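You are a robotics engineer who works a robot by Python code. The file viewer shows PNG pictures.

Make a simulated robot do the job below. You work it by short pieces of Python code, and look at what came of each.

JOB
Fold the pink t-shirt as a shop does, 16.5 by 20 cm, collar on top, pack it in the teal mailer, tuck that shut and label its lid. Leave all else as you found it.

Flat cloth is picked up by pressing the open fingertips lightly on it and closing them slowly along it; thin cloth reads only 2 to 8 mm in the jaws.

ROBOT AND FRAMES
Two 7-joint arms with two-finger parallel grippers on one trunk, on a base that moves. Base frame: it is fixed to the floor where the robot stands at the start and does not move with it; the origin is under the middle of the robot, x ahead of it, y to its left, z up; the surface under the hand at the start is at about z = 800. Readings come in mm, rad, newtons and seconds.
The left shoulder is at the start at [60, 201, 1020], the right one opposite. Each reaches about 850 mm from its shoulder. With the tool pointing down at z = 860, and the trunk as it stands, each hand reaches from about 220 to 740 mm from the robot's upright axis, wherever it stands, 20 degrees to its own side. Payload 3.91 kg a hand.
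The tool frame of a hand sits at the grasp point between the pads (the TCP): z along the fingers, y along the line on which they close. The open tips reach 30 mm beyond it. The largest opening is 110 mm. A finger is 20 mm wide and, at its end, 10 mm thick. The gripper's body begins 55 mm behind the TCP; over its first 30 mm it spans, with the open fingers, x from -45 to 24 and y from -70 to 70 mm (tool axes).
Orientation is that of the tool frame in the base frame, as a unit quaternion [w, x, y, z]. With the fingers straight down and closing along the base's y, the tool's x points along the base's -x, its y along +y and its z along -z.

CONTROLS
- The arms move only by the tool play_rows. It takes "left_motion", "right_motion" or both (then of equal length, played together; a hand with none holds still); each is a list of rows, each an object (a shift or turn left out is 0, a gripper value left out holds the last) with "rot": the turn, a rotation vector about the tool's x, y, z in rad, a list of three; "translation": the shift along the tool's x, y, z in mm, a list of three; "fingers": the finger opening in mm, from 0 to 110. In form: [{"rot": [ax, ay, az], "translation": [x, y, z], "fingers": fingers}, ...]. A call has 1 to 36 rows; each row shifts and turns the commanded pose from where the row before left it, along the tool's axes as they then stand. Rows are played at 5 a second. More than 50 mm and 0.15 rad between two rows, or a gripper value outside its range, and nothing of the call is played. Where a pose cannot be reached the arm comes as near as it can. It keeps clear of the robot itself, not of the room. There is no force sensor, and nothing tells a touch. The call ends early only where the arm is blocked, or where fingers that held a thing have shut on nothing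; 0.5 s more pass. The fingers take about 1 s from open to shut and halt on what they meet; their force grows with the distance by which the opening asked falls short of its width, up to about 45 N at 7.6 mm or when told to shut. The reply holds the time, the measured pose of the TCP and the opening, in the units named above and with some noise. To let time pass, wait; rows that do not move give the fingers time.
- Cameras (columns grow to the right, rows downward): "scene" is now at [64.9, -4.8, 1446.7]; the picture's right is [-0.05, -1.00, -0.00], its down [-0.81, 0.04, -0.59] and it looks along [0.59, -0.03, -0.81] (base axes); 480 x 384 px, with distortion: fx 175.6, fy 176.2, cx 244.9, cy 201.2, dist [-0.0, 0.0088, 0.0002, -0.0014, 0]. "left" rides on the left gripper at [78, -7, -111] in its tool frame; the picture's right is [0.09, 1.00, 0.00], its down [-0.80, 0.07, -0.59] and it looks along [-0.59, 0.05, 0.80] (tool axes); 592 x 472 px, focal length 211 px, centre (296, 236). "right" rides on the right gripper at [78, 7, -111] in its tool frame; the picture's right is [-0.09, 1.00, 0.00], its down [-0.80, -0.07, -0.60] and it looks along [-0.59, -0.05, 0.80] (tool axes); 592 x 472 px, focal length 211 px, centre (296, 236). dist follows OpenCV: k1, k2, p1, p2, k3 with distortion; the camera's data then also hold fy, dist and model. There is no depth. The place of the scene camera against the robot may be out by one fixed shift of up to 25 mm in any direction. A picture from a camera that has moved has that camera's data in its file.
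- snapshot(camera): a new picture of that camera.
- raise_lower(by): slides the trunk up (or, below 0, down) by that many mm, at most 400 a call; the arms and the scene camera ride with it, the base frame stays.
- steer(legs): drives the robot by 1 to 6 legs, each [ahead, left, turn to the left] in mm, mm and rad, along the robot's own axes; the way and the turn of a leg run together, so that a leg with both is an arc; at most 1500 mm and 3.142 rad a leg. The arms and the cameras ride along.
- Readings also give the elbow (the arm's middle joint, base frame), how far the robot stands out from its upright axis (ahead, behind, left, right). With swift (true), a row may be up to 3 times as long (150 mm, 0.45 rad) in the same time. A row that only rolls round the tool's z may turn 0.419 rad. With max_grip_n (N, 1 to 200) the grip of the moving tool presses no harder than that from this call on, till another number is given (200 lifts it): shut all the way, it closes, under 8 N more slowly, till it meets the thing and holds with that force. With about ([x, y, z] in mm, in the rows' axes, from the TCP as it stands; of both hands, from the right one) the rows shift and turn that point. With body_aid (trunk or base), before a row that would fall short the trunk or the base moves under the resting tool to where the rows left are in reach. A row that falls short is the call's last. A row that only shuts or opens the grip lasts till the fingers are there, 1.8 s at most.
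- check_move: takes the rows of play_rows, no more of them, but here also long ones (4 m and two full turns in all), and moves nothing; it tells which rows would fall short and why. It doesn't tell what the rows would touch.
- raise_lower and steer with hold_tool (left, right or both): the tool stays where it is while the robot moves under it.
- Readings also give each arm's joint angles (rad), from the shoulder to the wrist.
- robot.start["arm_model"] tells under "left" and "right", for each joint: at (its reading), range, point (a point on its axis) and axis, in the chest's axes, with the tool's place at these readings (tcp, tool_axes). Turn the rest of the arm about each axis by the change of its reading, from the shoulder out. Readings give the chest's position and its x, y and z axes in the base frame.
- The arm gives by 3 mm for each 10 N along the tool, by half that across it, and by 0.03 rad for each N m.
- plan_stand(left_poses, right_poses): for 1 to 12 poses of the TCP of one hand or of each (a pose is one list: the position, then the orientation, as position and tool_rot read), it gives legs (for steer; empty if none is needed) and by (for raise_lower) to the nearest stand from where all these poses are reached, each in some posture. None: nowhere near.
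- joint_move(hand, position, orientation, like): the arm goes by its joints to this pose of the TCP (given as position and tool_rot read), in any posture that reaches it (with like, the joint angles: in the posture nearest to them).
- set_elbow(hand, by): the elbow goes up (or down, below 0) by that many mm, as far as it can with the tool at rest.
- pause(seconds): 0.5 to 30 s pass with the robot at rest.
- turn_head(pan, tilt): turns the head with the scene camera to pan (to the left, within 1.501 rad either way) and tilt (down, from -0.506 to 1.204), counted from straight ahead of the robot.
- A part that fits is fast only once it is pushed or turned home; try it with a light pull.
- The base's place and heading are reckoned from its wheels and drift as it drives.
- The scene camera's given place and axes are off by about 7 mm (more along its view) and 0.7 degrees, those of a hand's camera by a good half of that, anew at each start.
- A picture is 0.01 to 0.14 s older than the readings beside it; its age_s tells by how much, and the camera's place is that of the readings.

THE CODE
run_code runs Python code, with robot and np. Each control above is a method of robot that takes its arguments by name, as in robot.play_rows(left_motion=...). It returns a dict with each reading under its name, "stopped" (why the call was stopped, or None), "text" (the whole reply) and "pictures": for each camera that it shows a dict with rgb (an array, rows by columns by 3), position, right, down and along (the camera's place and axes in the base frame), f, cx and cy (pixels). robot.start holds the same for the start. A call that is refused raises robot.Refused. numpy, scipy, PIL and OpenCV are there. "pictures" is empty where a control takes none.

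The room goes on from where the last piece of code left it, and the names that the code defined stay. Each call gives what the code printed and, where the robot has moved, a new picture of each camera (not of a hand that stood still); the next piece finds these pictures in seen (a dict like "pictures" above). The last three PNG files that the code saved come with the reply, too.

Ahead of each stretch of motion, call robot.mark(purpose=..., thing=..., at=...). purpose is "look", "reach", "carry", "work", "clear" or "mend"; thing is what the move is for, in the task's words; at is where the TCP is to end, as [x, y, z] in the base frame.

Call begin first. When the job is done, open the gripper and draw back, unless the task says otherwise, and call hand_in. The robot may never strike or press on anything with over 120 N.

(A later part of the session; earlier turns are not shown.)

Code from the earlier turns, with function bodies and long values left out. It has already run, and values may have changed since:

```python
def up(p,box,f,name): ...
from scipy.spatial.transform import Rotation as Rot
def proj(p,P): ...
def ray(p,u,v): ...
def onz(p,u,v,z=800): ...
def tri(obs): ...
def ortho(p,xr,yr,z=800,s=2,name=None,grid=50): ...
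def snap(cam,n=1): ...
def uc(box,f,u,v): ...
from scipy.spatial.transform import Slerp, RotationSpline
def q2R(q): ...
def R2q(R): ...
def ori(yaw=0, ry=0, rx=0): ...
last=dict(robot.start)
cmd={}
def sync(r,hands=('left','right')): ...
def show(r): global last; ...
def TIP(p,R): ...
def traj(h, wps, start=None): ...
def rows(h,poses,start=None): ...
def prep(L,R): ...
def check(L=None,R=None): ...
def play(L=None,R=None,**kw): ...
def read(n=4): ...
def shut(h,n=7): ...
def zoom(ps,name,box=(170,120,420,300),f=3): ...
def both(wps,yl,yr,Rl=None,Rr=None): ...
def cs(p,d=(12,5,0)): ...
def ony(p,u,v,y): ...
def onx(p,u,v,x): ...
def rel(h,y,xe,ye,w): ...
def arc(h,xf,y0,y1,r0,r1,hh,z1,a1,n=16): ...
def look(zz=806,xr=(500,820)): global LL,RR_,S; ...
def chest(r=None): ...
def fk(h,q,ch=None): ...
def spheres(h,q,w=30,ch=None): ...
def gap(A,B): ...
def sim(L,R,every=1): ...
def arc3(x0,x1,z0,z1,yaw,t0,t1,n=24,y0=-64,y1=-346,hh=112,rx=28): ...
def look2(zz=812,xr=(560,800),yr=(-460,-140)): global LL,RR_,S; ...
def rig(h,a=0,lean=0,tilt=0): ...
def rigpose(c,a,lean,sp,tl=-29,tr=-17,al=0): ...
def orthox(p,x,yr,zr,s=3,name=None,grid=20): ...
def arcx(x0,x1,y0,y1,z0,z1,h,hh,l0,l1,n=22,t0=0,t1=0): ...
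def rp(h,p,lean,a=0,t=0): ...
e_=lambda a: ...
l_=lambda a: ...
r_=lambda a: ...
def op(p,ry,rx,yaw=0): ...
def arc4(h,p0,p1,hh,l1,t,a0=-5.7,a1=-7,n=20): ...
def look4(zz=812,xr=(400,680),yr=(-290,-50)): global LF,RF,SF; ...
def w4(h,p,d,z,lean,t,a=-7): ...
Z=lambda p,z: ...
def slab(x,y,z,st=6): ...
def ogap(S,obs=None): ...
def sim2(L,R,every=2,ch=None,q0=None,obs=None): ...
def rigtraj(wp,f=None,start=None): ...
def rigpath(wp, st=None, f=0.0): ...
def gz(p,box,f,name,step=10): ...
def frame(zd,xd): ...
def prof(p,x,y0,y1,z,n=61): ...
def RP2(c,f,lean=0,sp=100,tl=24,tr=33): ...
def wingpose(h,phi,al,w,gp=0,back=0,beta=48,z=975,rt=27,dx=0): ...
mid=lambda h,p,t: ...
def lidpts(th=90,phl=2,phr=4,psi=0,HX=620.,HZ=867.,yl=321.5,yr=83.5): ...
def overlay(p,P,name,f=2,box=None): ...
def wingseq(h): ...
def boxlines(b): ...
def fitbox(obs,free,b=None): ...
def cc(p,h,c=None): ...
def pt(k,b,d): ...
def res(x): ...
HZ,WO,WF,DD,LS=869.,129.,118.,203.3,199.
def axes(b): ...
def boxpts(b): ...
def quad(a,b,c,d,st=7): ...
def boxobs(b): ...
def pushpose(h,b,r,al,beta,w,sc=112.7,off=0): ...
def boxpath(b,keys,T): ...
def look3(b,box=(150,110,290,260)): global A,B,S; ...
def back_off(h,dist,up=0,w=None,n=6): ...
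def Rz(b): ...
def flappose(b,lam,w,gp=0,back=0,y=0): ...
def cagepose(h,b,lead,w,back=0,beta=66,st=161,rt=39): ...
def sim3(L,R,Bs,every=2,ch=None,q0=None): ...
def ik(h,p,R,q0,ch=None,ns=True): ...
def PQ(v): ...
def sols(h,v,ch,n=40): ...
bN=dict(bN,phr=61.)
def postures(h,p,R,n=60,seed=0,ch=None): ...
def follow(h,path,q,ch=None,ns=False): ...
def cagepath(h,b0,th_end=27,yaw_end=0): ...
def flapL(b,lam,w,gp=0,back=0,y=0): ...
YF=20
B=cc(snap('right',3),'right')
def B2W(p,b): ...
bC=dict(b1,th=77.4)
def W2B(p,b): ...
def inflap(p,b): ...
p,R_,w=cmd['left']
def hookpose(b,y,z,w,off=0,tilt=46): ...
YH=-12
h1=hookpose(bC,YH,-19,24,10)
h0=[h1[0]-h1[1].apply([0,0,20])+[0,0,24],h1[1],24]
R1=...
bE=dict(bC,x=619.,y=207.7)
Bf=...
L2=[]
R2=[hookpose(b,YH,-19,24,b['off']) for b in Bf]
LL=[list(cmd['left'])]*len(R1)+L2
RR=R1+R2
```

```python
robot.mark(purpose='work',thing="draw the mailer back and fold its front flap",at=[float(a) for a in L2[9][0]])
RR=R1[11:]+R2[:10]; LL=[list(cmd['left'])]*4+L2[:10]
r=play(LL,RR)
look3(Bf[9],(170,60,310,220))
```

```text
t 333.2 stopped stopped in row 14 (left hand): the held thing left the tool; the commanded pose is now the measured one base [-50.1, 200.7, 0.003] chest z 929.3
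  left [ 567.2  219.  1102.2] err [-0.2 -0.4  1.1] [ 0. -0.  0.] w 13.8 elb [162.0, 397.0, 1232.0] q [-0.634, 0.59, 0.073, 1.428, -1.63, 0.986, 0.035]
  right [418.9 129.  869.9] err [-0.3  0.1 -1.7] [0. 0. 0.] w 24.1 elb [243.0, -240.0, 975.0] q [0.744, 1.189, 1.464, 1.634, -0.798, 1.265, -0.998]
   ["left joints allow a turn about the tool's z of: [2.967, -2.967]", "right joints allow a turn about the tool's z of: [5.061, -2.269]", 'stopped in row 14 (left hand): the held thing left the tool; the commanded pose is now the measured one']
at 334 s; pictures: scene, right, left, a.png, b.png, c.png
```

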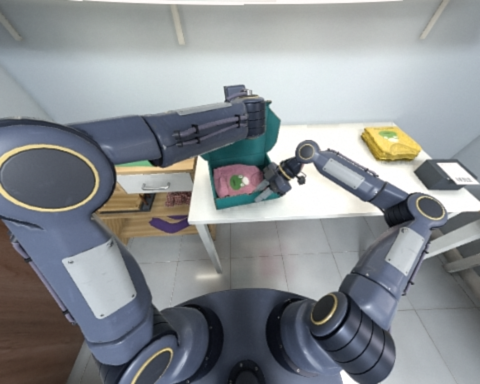

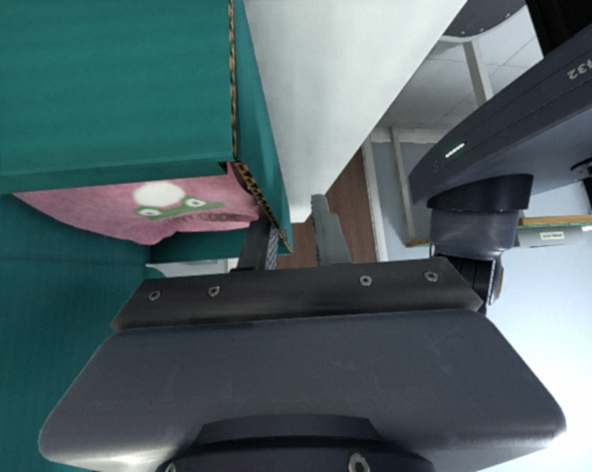

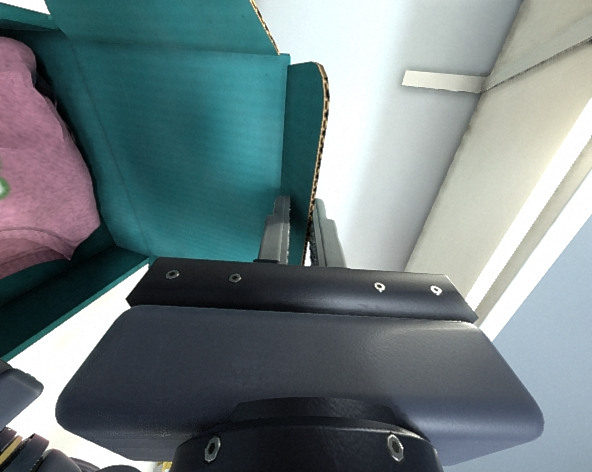

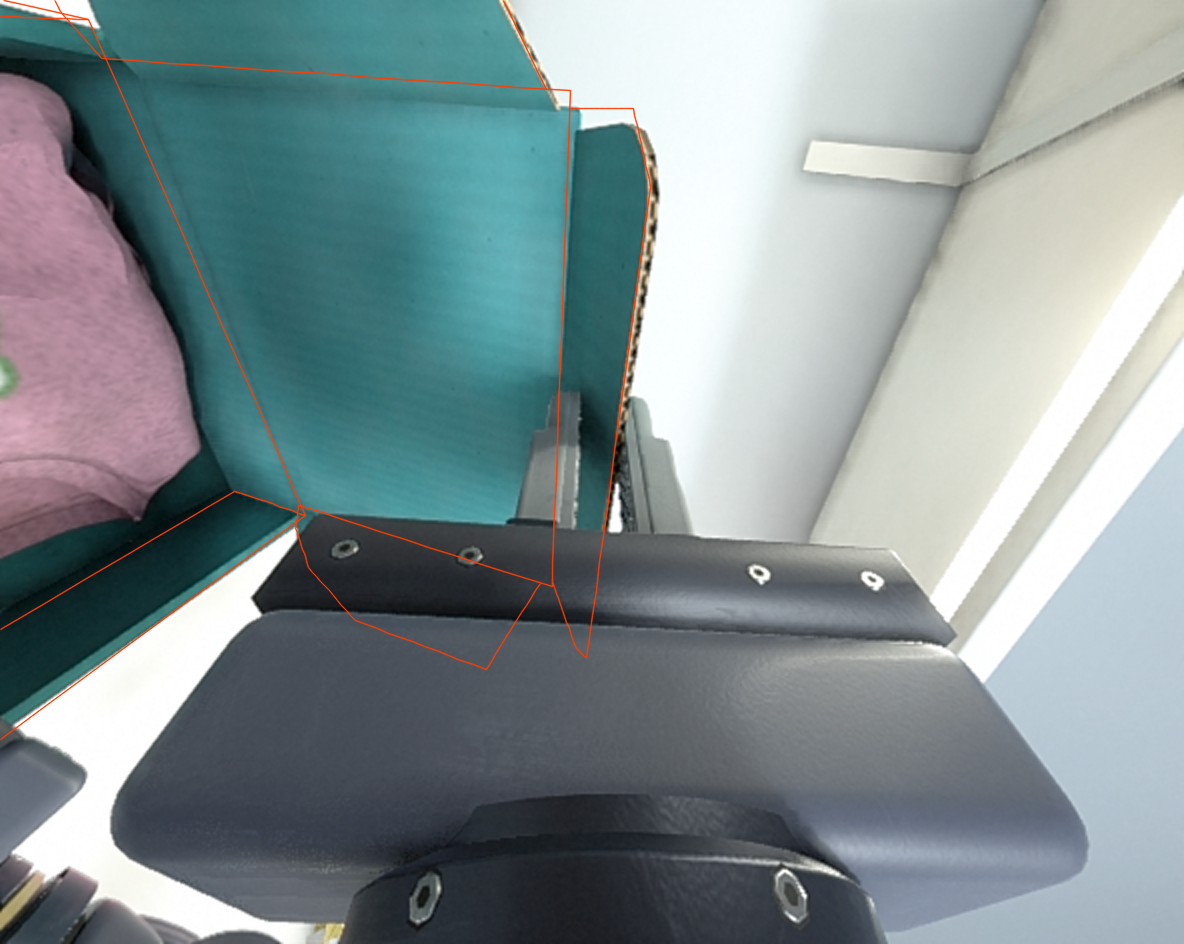

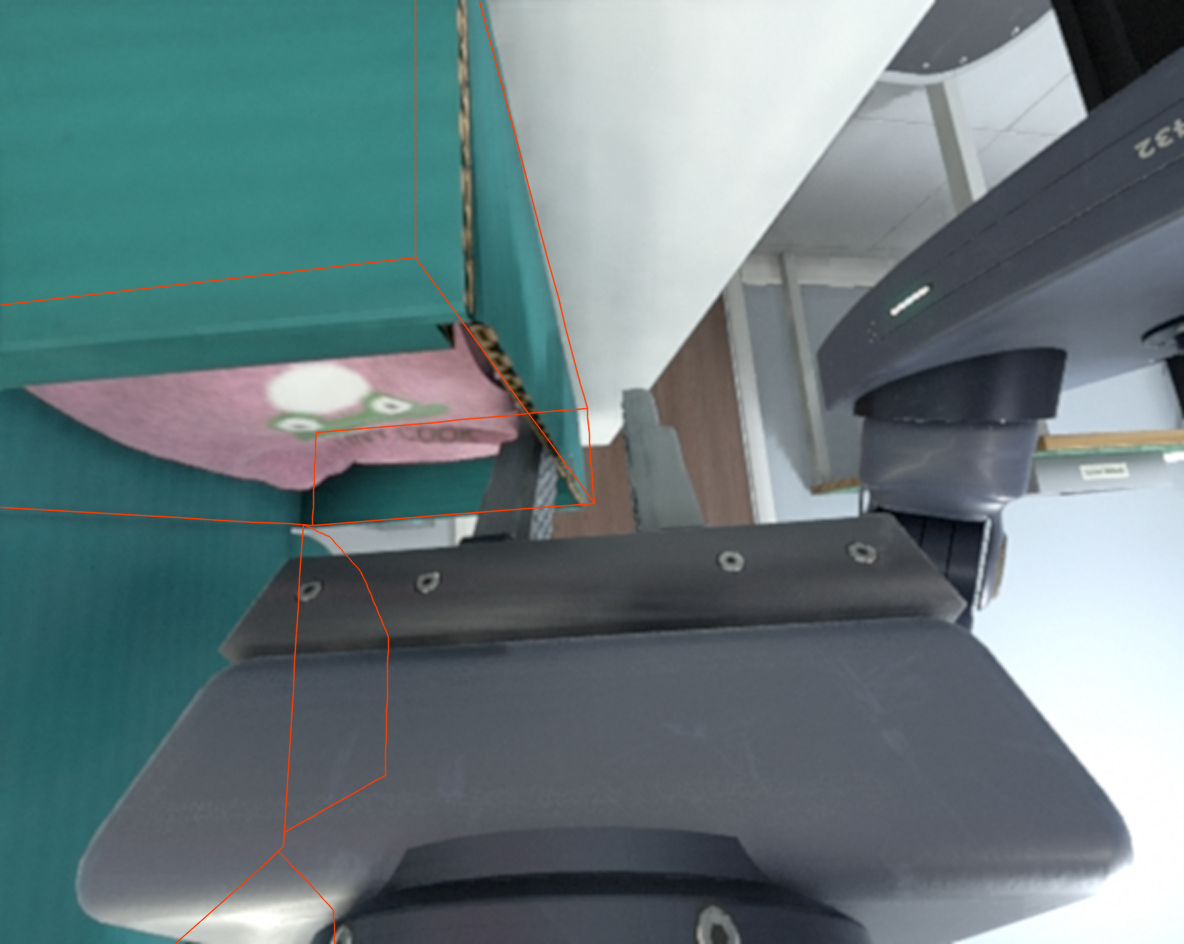

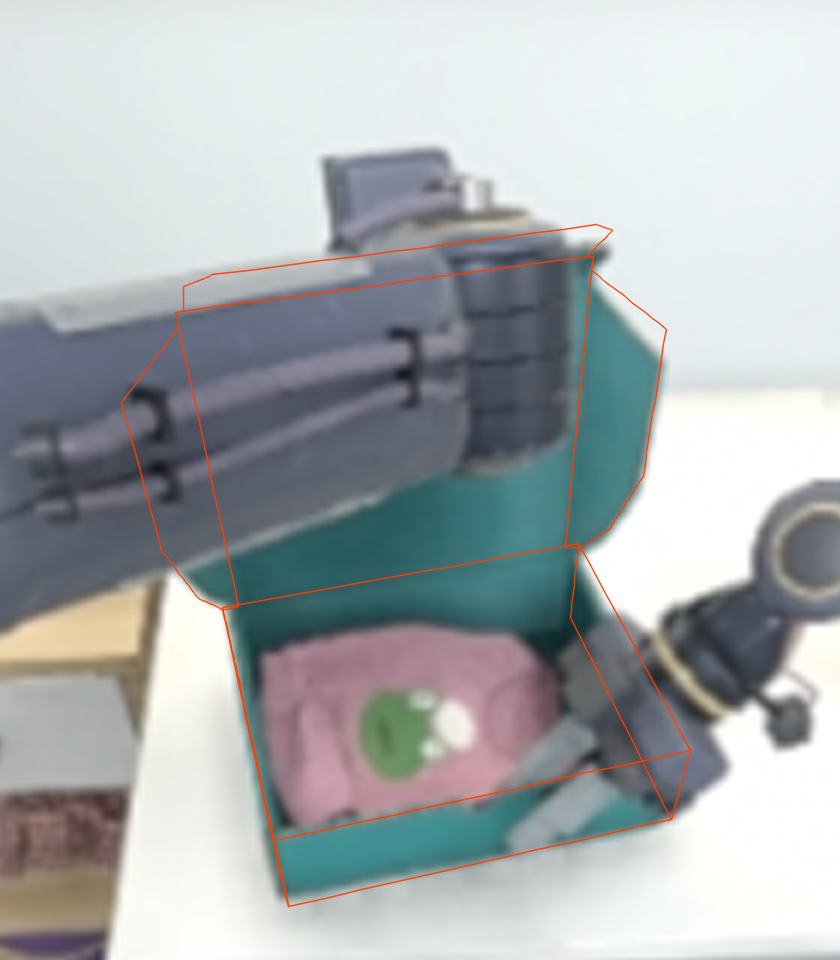

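```python
sync(last)
A=cc(snap('left',3),'left')
gz(A,(0,0,400,400),3,'a.png',20)
```

```text
at 334 s; pictures: a.png
```

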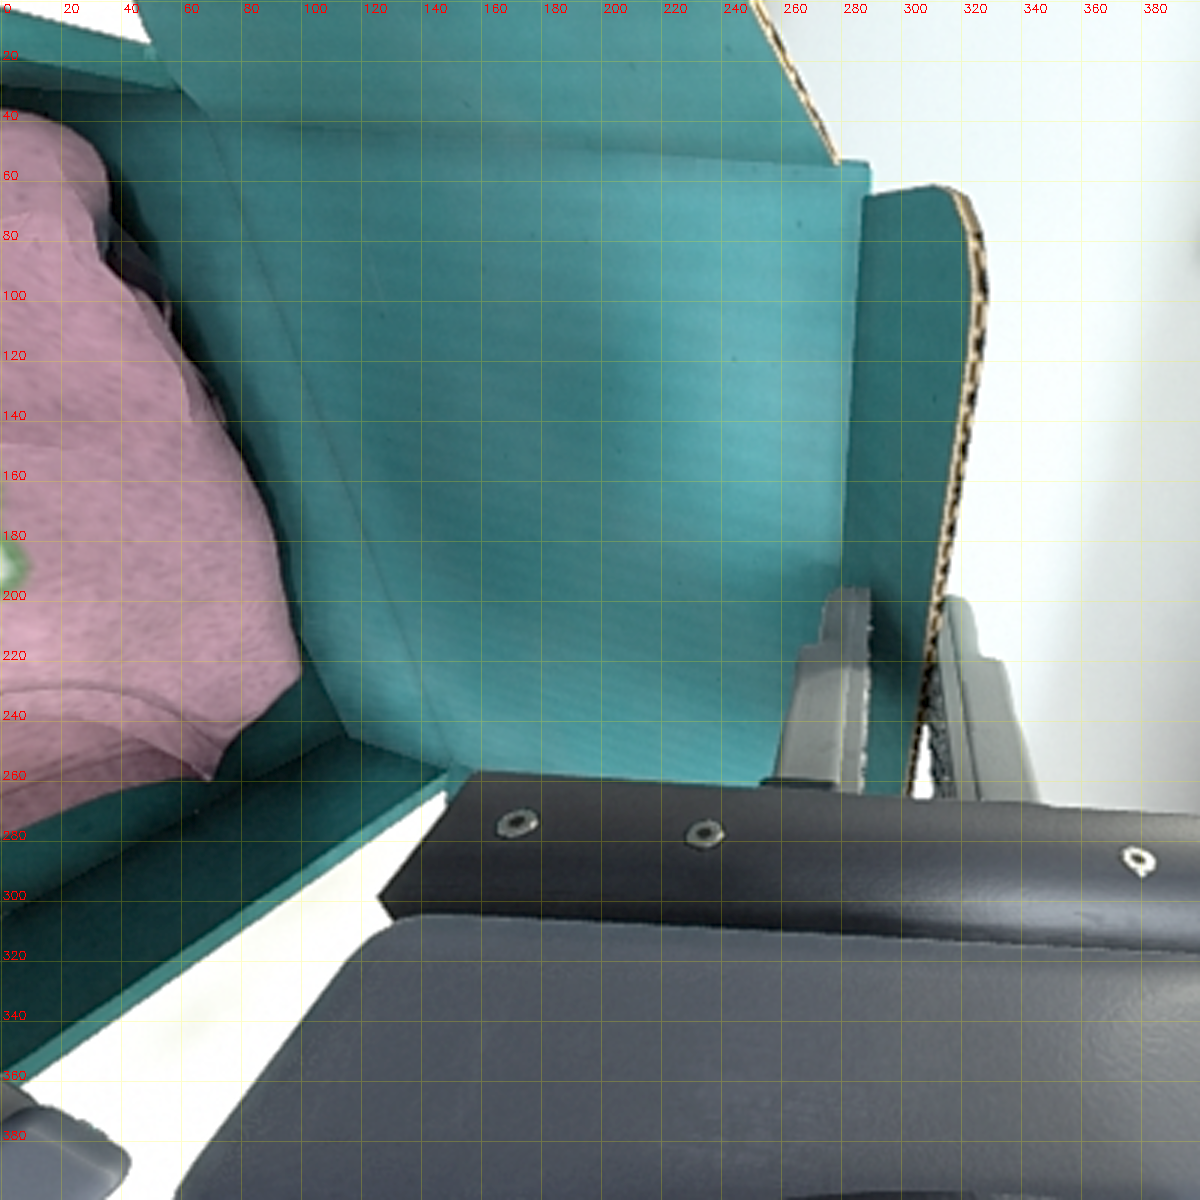

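```python
obs=[(A,'hL',68,38,1),(A,'hR',149,255,1),(A,'lidL',290,54,1),(A,'f2L',327,93,.4),(B,'ftR',237,158,.15),(B,'ftL',295,252,1),(B,'btL',146,264,.7)]
bD=fitbox(obs,['x','y','yaw','th','psi'],Bf[9])
b3=fitbox(obs,['x','y','yaw','th','psi','pit','dz'],dict(bD,pit=0,dz=0))
p,R_,w=cmd['left']
for sg in(-1,1):
    for z in(30,0): print(sg,z,inflap(p+R_.apply([0,sg*13.8/2,z]),bD).round(1))
overlay(A,boxlines(bD),'a.png',2); overlay(B,boxlines(bD),'b.png',2)
r=check(L2[10:],R2[10:])
```

```text
{'x': 623.0, 'y': 205.2, 'yaw': 9.8, 'th': 90.9, 'phl': 48.7, 'phr': 61.0, 'psi': 52.6, 'lam': 21.0, 'off': 0.0}
hL(-1.6,-1.1) hR(-1.1,0.0) lidL(-0.4,0.7) f2L(-0.1,1.0) ftR(-0.1,-1.4) ftL(-5.3,0.1) btL(0.9,-1.0)
{'x': 622.3, 'y': 204.6, 'yaw': 10.0, 'th': 89.6, 'phl': 48.7, 'phr': 61.0, 'psi': 52.4, 'lam': 21.0, 'off': 0.0, 'pit': -0.5, 'dz': 3.3}
hL(-1.0,-0.7) hR(0.3,1.3) lidL(0.2,-0.3) f2L(-0.2,1.7) ftR(0.3,-0.9) ftL(-4.0,1.1) btL(1.5,0.5)
-1 30 [34.4 -4.1 24.4]
-1 0 [ 62.6 -14.2  23. ]
1 30 [39.   8.9 24.6]
1 0 [67.3 -1.2 23.2]
left 9 rows; max step 7.7 0.124
right 9 rows; max step 1.7 0.006
every row is in reach
at 334 s; pictures: scene, a.png, b.png
```

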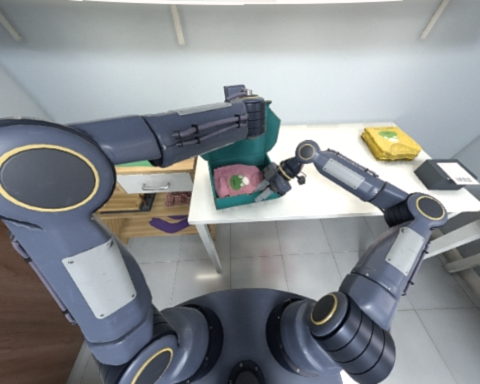

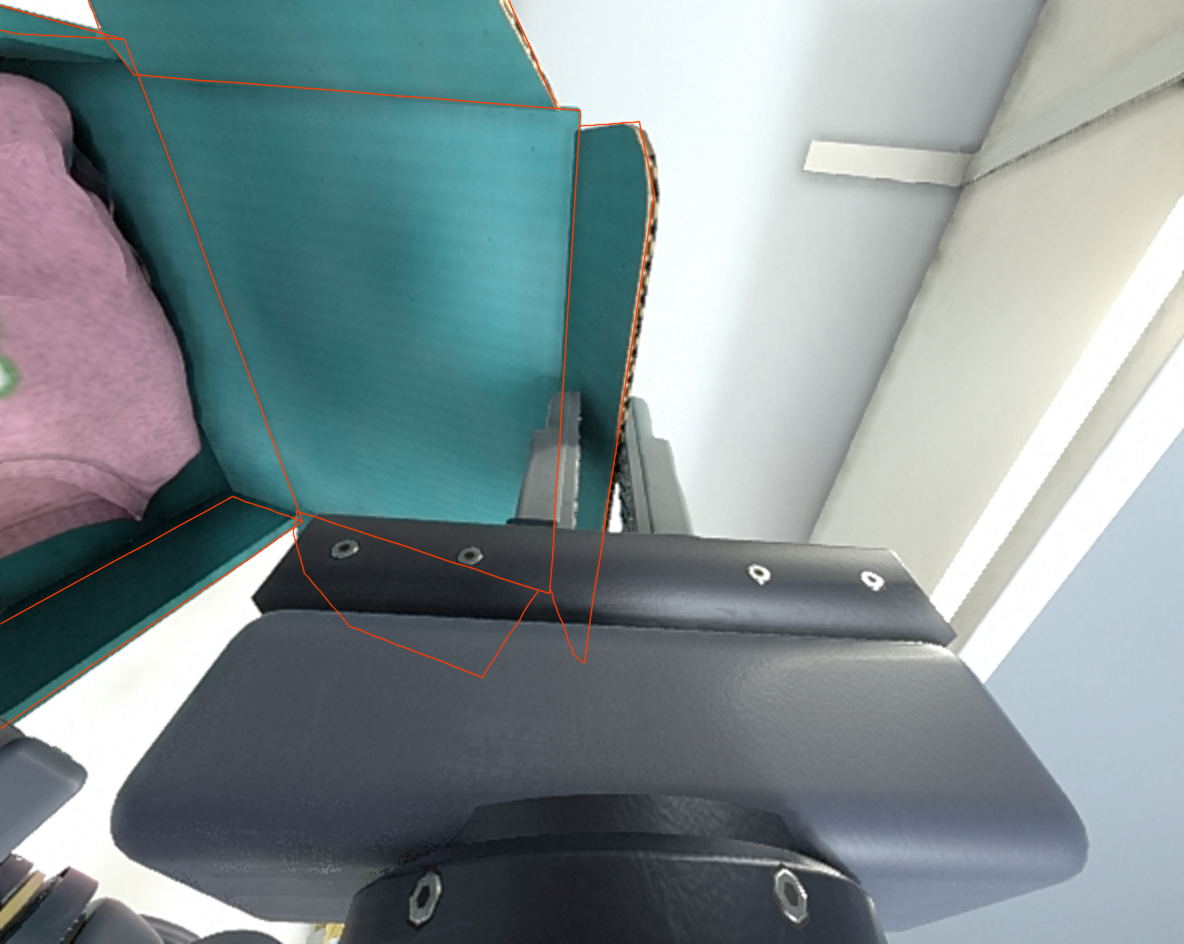

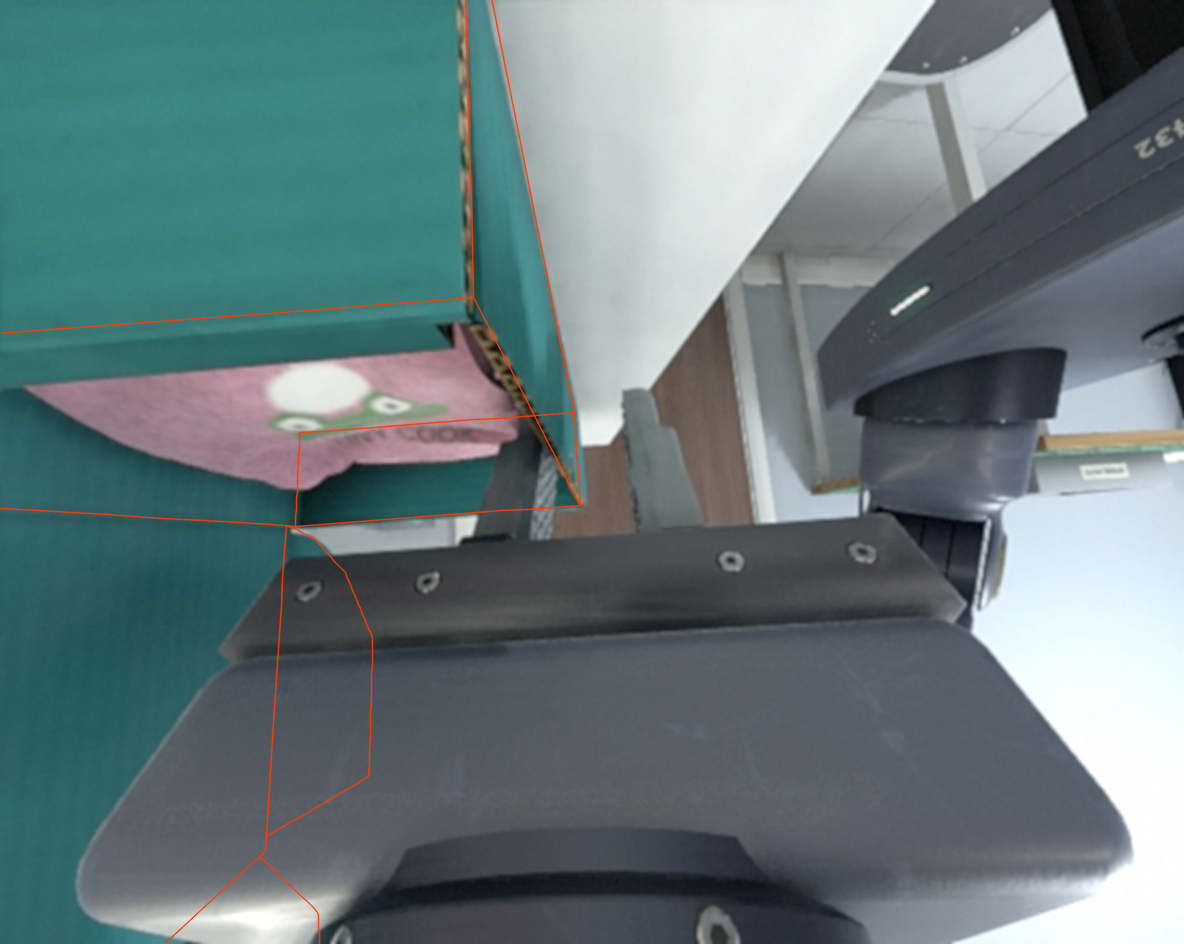

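```python
robot.mark(purpose='work',thing="fold the mailer's front flap",at=[float(a) for a in L2[-1][0]])
r=play(L2[10:],None)
look3(dict(bD,th=95,psi=104),(170,60,310,220))
```

```text
t 335.9 stopped None base [-50.1, 200.8, 0.003] chest z 929.2
  left [ 573.7  220.6 1052.3] err [ 0.4 -0.2  0.6] [-0. -0.  0.] w 13.3 elb [226.0, 320.0, 1176.0] q [-0.653, 0.93, -0.197, 1.628, -2.595, 1.536, 0.988]
  right [419.1 128.8 869.6] err [ 0.2 -0.2 -0.3] [-0. -0. -0.] w 24.1 elb [243.0, -240.0, 975.0] q [0.742, 1.189, 1.464, 1.632, -0.798, 1.267, -0.998]
   ["left joints allow a turn about the tool's z of: [4.712, -2.269]"]
at 336 s; pictures: scene, left, a.png, b.png, c.png
```

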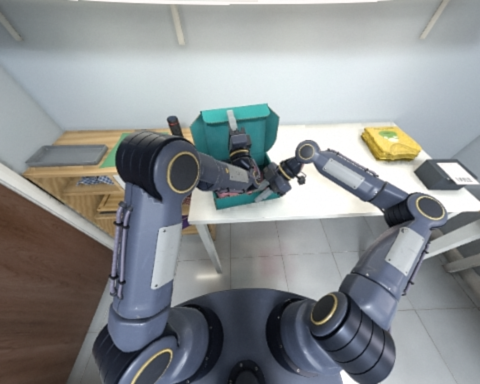

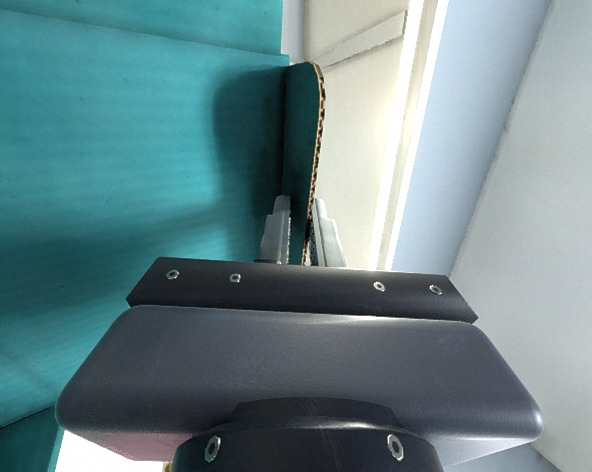

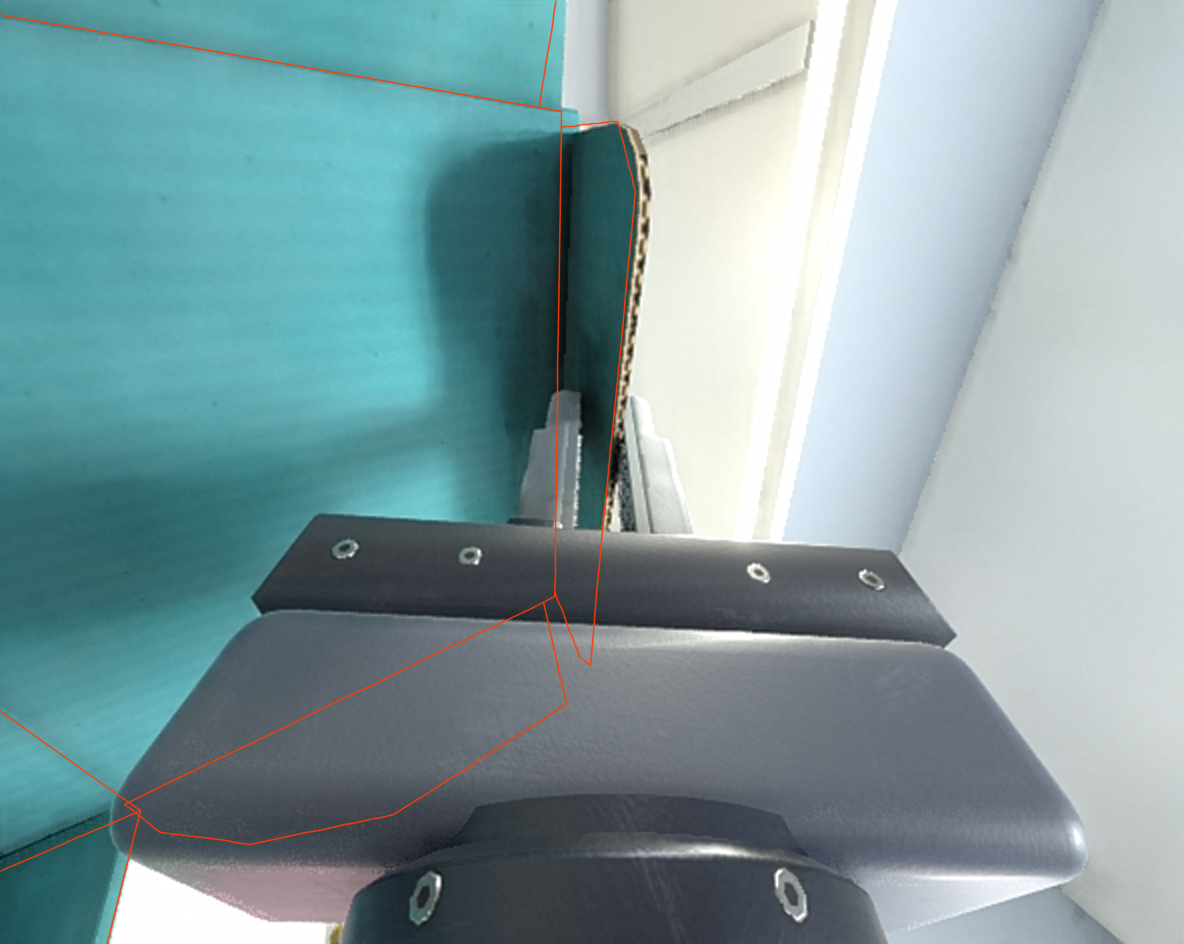

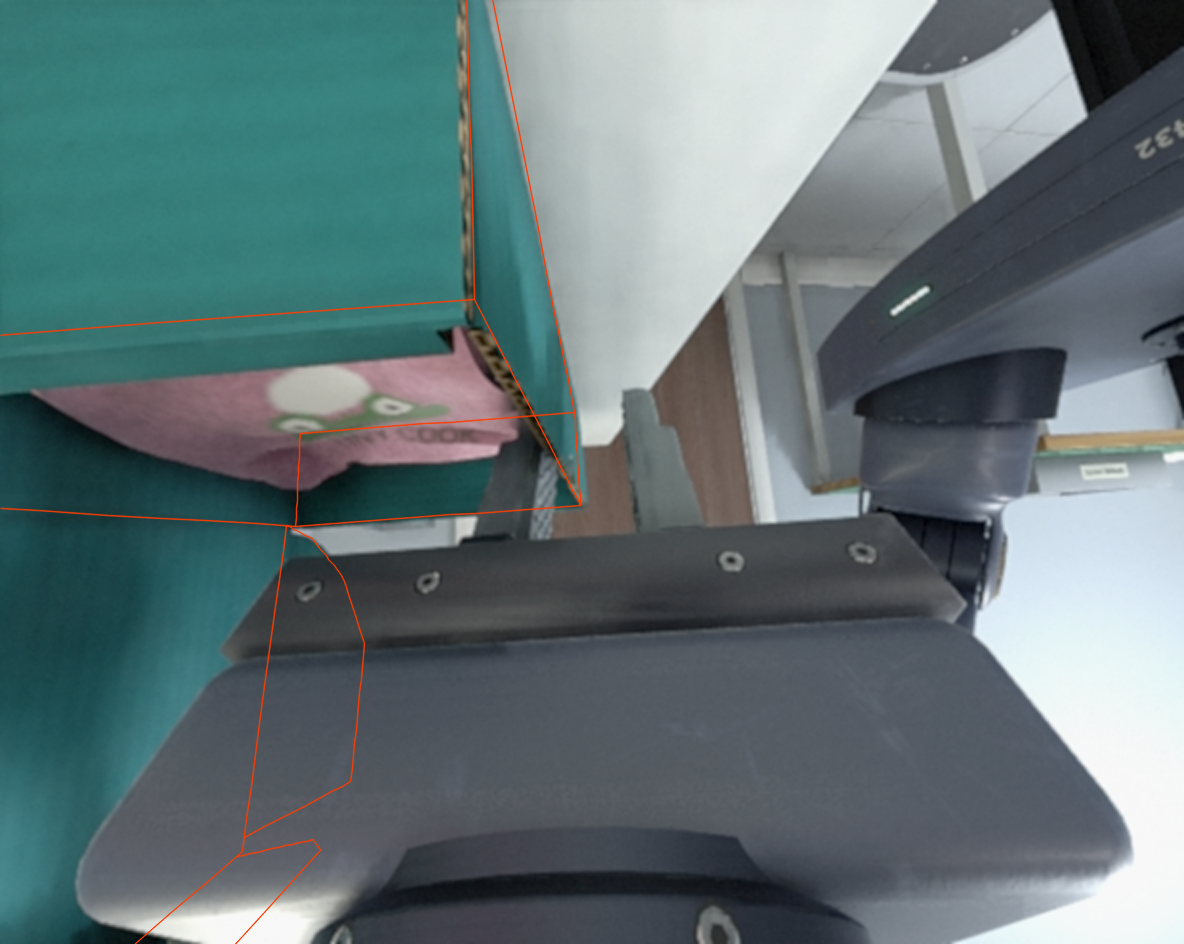

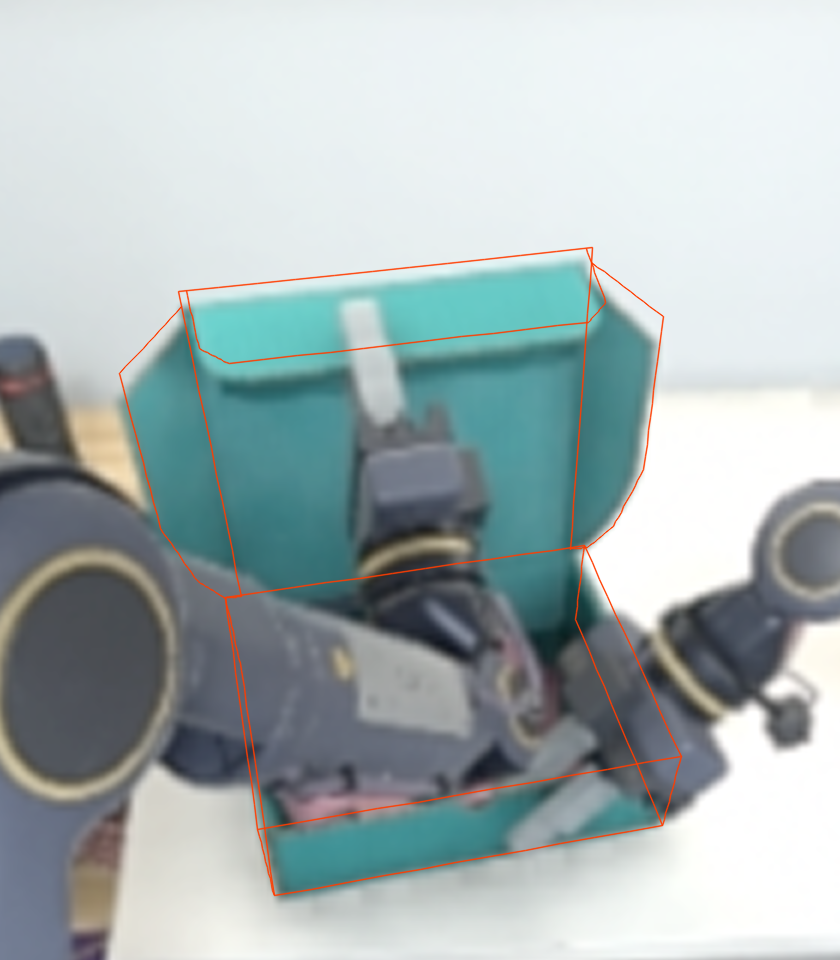

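```python
bF=dict(bD,th=90,psi=56); bF.pop('lam',None); bF.pop('off',None)
bh=dict(bE,yaw=12.7)
Bu=boxpath(bh,[dict(th=95,psi=104),dict(th=91,psi=62)],[0,6])
La=[flapL(b,20,13,-.8,9,22.8) for b in Bu]
for v in La[-2:]: v[2]=44
o1=flapL(dict(bh,th=90,psi=56),30,44,14,52,40)
cL=cagepose('left',bF,0,24,52); cR=cagepose('right',bF,0,24,52)
Lb=traj('left',[(4,o1[0],o1[1],44),(7,(505,310,1118),Slerp([0,1],Rot.concatenate([o1[1],cL[1]]))(.6),24),(5,cL[0],cL[1],24)],La[-1])
for v in Lb[5:]: v[2]=24
for v in Lb[:5]: v[2]=44
p,R_,w=cmd['right']; u0=[p+Rz(bF).apply([6,-10,40]),R_,24]
Rb=[list(cmd['right'])]*7+traj('right',[(4,u0[0],R_,24),(6,(500,35,1040),Slerp([0,1],Rot.concatenate([R_,cR[1]]))(.6),24),(5,cR[0],cR[1],24)])
LL=La+Lb; RR=Rb
print(len(LL),len(RR))
r=check(LL,RR)
q=sim3(LL,RR,[dict(b,x=623,y=205,yaw=10) for b in Bu]+[bF],1)
```

```text
22 22
left 22 rows; max step 16.2 0.133
right 22 rows; max step 34.9 0.116
every row is in reach
0 (29, 'fore', 'body') L (59, 'body', 'flap') (1, 'flap') R (32, 'body', 'front') (-4, 'front') e 0.0 0.0 [ 1.7 -2.6  1.5  0.9] [ 1.6 -0.8  1.2 -1. ] top 1088
1 (43, 'fore', 'body') L (59, 'body', 'flap') (2, 'flap') R (32, 'body', 'front') (-4, 'front') e 0.0 0.0 [ 1.7 -2.5  1.4  0.8] [ 1.6 -0.7  1.2 -1. ] top 1093
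2 (63, 'fore', 'body') L (59, 'body', 'flap') (2, 'flap') R (32, 'body', 'front') (-4, 'front') e 0.0 0.0 [ 1.7 -2.4  1.3  0.6] [ 1.6 -0.7  1.2 -1.1] top 1098
3 (72, 'body', 'body') L (59, 'body', 'flap') (2, 'flap') R (32, 'body', 'front') (-4, 'front') e 0.0 0.0 [ 1.6 -2.3  1.3  0.5] [ 1.6 -0.7  1.2 -1.1] top 1103
4 (82, 'body', 'body') L (59, 'body', 'flap') (14, 'flap') R (32, 'body', 'front') (-4, 'front') e 0.0 0.0 [ 1.6 -2.2  1.2  0.4] [ 1.6 -0.7  1.2 -1.1] top 1123
5 (93, 'body', 'body') L (59, 'body', 'flap') (14, 'flap') R (32, 'body', 'front') (-4, 'front') e 0.0 0.0 [ 1.5 -2.1  1.2  0.2] [ 1.6 -0.7  1.2 -1.1] top 1127
6 (92, 'body', 'body') L (74, 'body', 'flap') (6, 'flap') R (32, 'body', 'front') (-3, 'front') e 0.0 0.0 [ 1.6 -2.1  1.3  0.2] [ 1.6 -0.6  1.2 -1.1] top 0
7 (89, 'body', 'body') L (89, 'body', 'flap') (12, 'flap') R (39, 'body', 'front') (-3, 'front') e 0.0 0.0 [ 1.7 -2.1  1.3  0.3] [ 1.6 -0.6  1.2 -1.1] top 0
8 (86, 'body', 'body') L (100, 'body', 'flap') (22, 'flap') R (48, 'body', 'front') (-1, 'front') e 0.0 0.0 [ 1.7 -2.2  1.4  0.3] [ 1.6 -0.6  1.2 -1.1] top 0
9 (82, 'body', 'body') L (106, 'body', 'flap') (28, 'flap') R (59, 'body', 'front') (7, 'front') e 0.0 0.0 [ 1.7 -2.2  1.4  0.3] [ 1.6 -0.6  1.2 -1.1] top 0
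10 (85, 'body', 'body') L (106, 'body', 'flap') (27, 'flap') R (72, 'body', 'front') (19, 'front') e 0.0 0.0 [ 1.7 -2.   1.4  0.3] [ 1.6 -0.5  1.2 -1.1] top 0
11 (95, 'body', 'body') L (106, 'body', 'flap') (23, 'flap') R (89, 'body', 'rwall') (36, 'front') e 0.0 0.0 [ 1.7 -1.9  1.4  0.2] [ 1.6 -0.5  1.2 -1.1] top 0
12 (111, 'body', 'body') L (105, 'body', 'flap') (22, 'flap') R (86, 'body', 'rwing') (55, 'front') e 0.0 0.0 [ 1.6 -1.8  1.3  0.2] [ 1.5 -0.5  1.2 -1. ] top 0
13 (130, 'body', 'body') L (104, 'body', 'flap') (21, 'flap') R (74, 'body', 'rwing') (79, 'front') e 0.0 0.0 [ 1.6 -1.6  1.3  0.2] [ 1.5 -0.5  1.3 -0.9] top 0
14 (147, 'body', 'body') L (103, 'body', 'flap') (20, 'flap') R (70, 'body', 'rwing') (100, 'rwing') e 0.0 0.0 [ 1.5 -1.5  1.3  0.1] [ 1.4 -0.4  1.3 -0.9] top 0
15 (164, 'body', 'body') L (101, 'body', 'flap') (25, 'flap') R (77, 'body', 'rwing') (84, 'rwing') e 0.0 0.0 [ 1.4 -1.4  1.3  0.1] [ 1.3 -0.4  1.3 -0.8] top 0
16 (173, 'body', 'body') L (99, 'body', 'flap') (33, 'flap') R (85, 'body', 'rwing') (70, 'rwing') e 0.0 0.0 [ 1.4 -1.2  1.3  0. ] [ 1.2 -0.5  1.4 -0.7] top 0
17 (179, 'body', 'body') L (96, 'body', 'flap') (39, 'flap') R (92, 'body', 'rwing') (56, 'rwing') e 0.0 0.0 [ 1.3 -1.1  1.4  0. ] [ 1.1 -0.5  1.4 -0.6] top 0
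18 (185, 'body', 'body') L (92, 'body', 'flap') (39, 'flap') R (89, 'body', 'flap') (42, 'rwing') e 0.0 0.0 [ 1.2 -1.   1.4 -0. ] [ 1.  -0.5  1.4 -0.5] top 0
19 (192, 'body', 'body') L (86, 'body', 'flap') (39, 'flap') R (84, 'body', 'flap') (31, 'rwing') e 0.0 0.0 [ 1.1 -0.9  1.4 -0.1] [ 0.9 -0.6  1.5 -0.5] top 1177
20 (198, 'body', 'body') L (82, 'body', 'flap') (38, 'lwing') R (77, 'body', 'flap') (28, 'rwing') e 0.0 0.0 [ 1.  -0.8  1.5 -0.1] [ 0.7 -0.7  1.6 -0.4] top 1190
21 (204, 'body', 'body') L (77, 'body', 'flap') (34, 'lwing') R (73, 'body', 'flap') (31, 'flap') e 0.0 0.0 [ 0.9 -0.8  1.5 -0.1] [ 0.5 -0.7  1.6 -0.4] top 1255
at 336 s; pictures: scene
```

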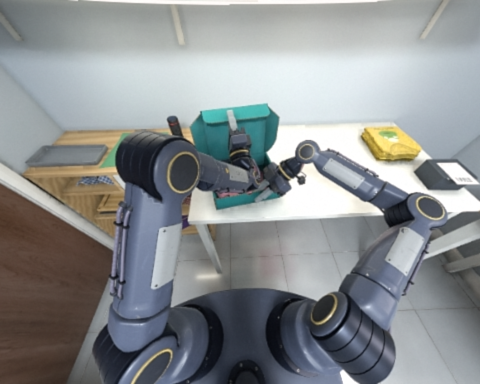

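```python
robot.mark(purpose='clear',thing="let go of the mailer's flap and front wall",at=[float(a) for a in LL[10][0]])
r=play(LL[:11],RR[:11])
look3(bF,(170,60,310,220))
```

```text
t 338.5 stopped None base [-50.1, 200.8, 0.003] chest z 929.2
  left [ 511.3  231.2 1101.8] err [-0.5  0.7  0.5] [-0. -0.  0.] w 44.0 elb [126.0, 409.0, 1247.0] q [-0.737, 0.48, 0.014, 1.703, -1.84, 1.087, 0.386]
  right [426.1 120.3 909.9] err [-0.4  0.1  0. ] [-0. -0. -0.] w 24.0 elb [242.0, -236.0, 996.0] q [0.719, 1.129, 1.508, 1.557, -0.733, 1.344, -1.002]
   ["left joints allow a turn about the tool's z of: [3.316, -2.618]", "right joints allow a turn about the tool's z of: [4.887, -2.269]"]
at 339 s; pictures: scene, right, left, a.png, b.png, c.png
```

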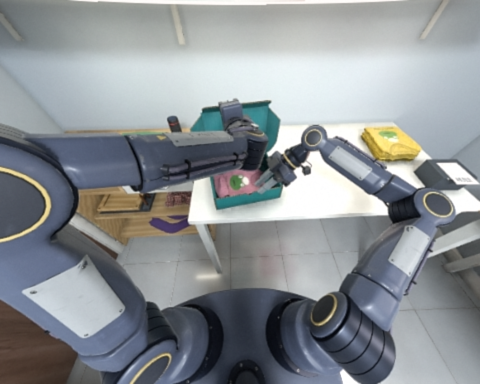

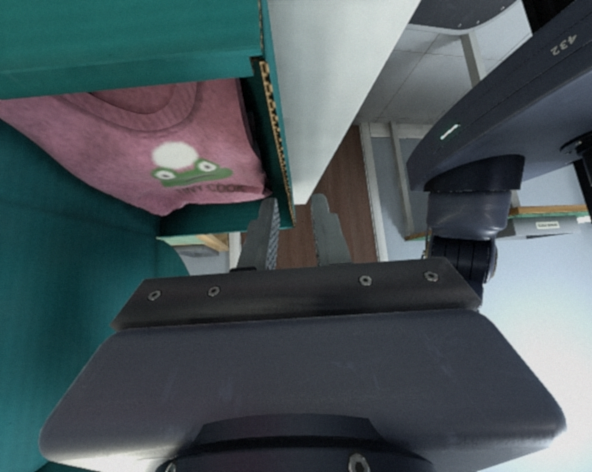

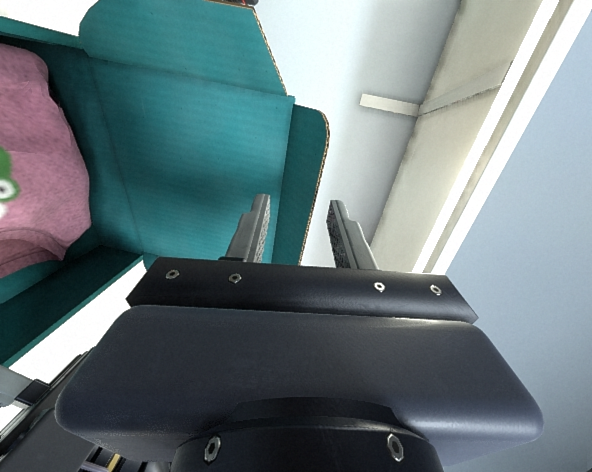

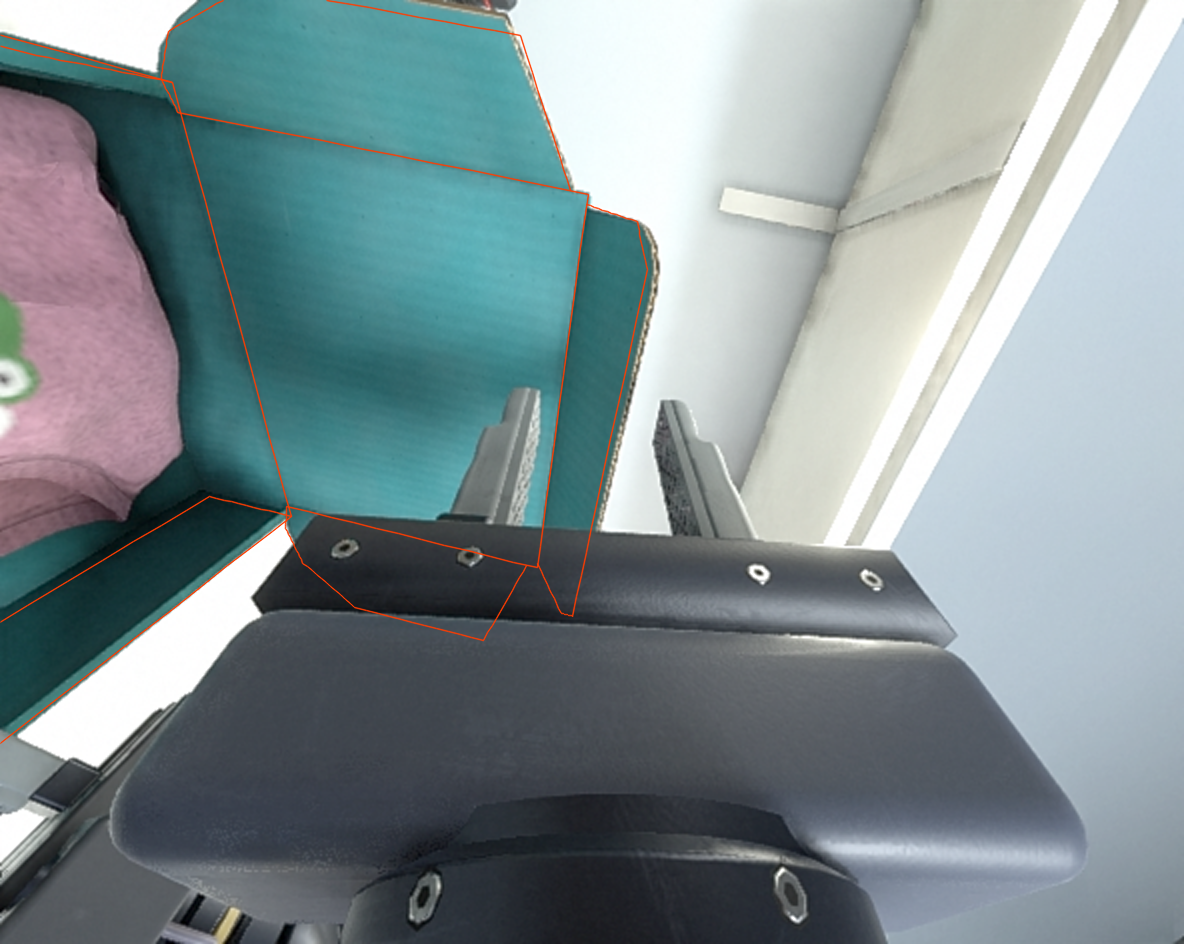

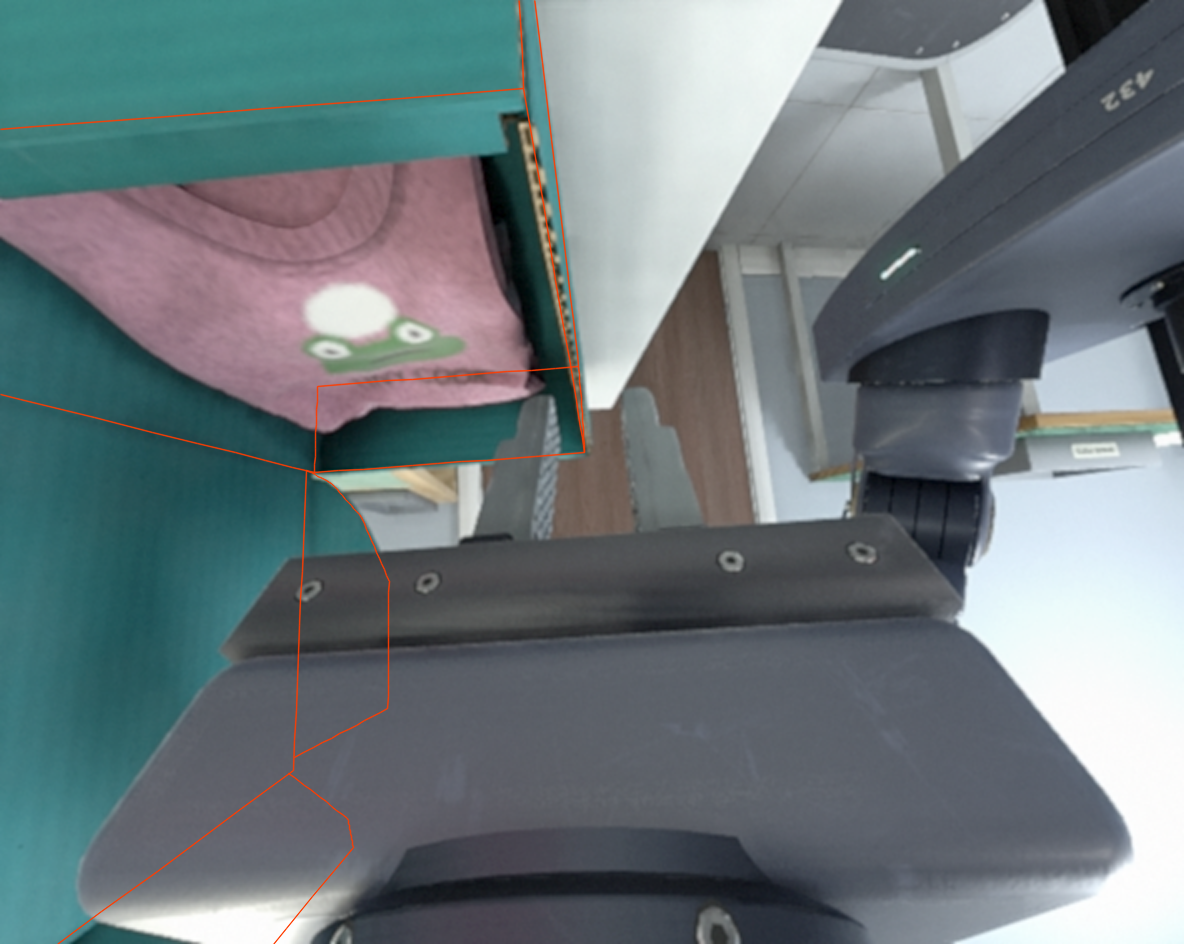

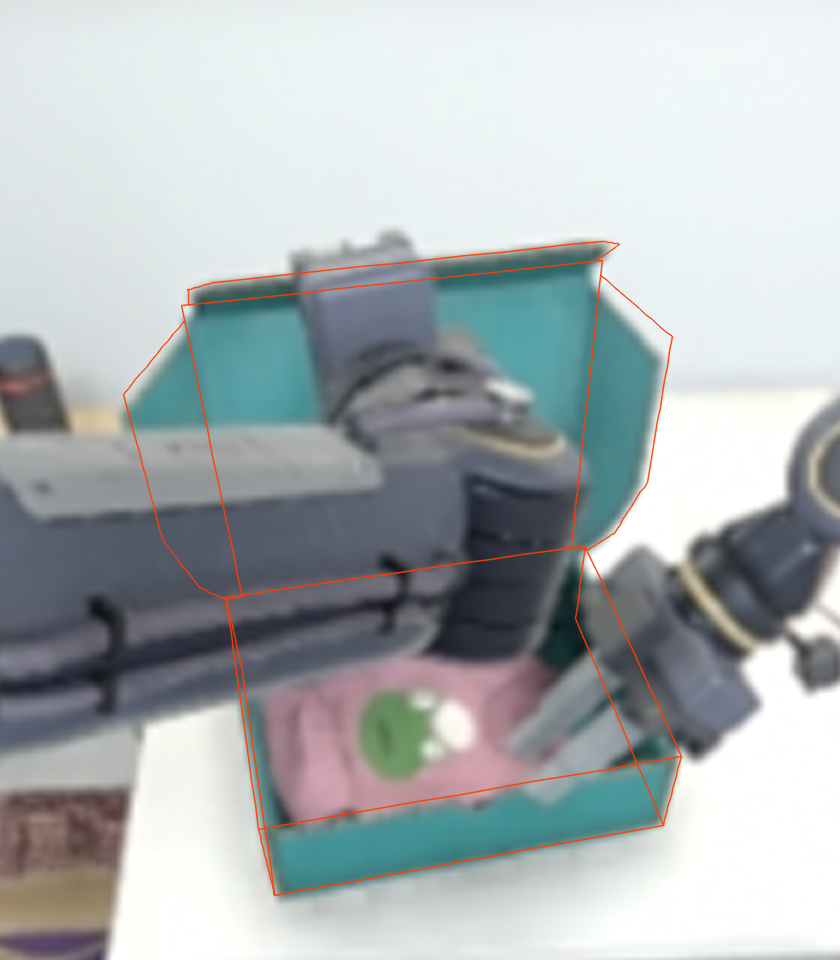

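```python
AF,BF_=A,B
robot.mark(purpose='reach',thing="the side wings of the mailer's lid",at=[float(a) for a in cL[0]])
r=play(LL[11:],RR[11:])
bF=dict(bF,psi=53)
look3(bF,(170,60,310,220))
```

```text
t 341.2 stopped None base [-50.1, 200.8, 0.003] chest z 929.5
  left [ 541.1  360.3 1104.9] err [-0.2  1.1  0.1] [-0. -0.  0.] w 24.1 elb [173.0, 480.0, 1216.0] q [-0.171, 0.511, 0.19, 0.918, -0.314, 1.412, -0.295]
  right [ 586.9   44.  1105.5] err [0.3 0.4 0.7] [-0.  0.  0.] w 24.0 elb [263.0, -89.0, 1137.0] q [0.059, 0.838, 1.082, 0.55, -1.004, 1.709, -0.325]
   ["left joints allow a turn about the tool's z of: [2.793, -3.491]", "right joints allow a turn about the tool's z of: [3.316, -2.618]"]
at 341 s; pictures: scene, right, left, a.png, b.png, c.png
```

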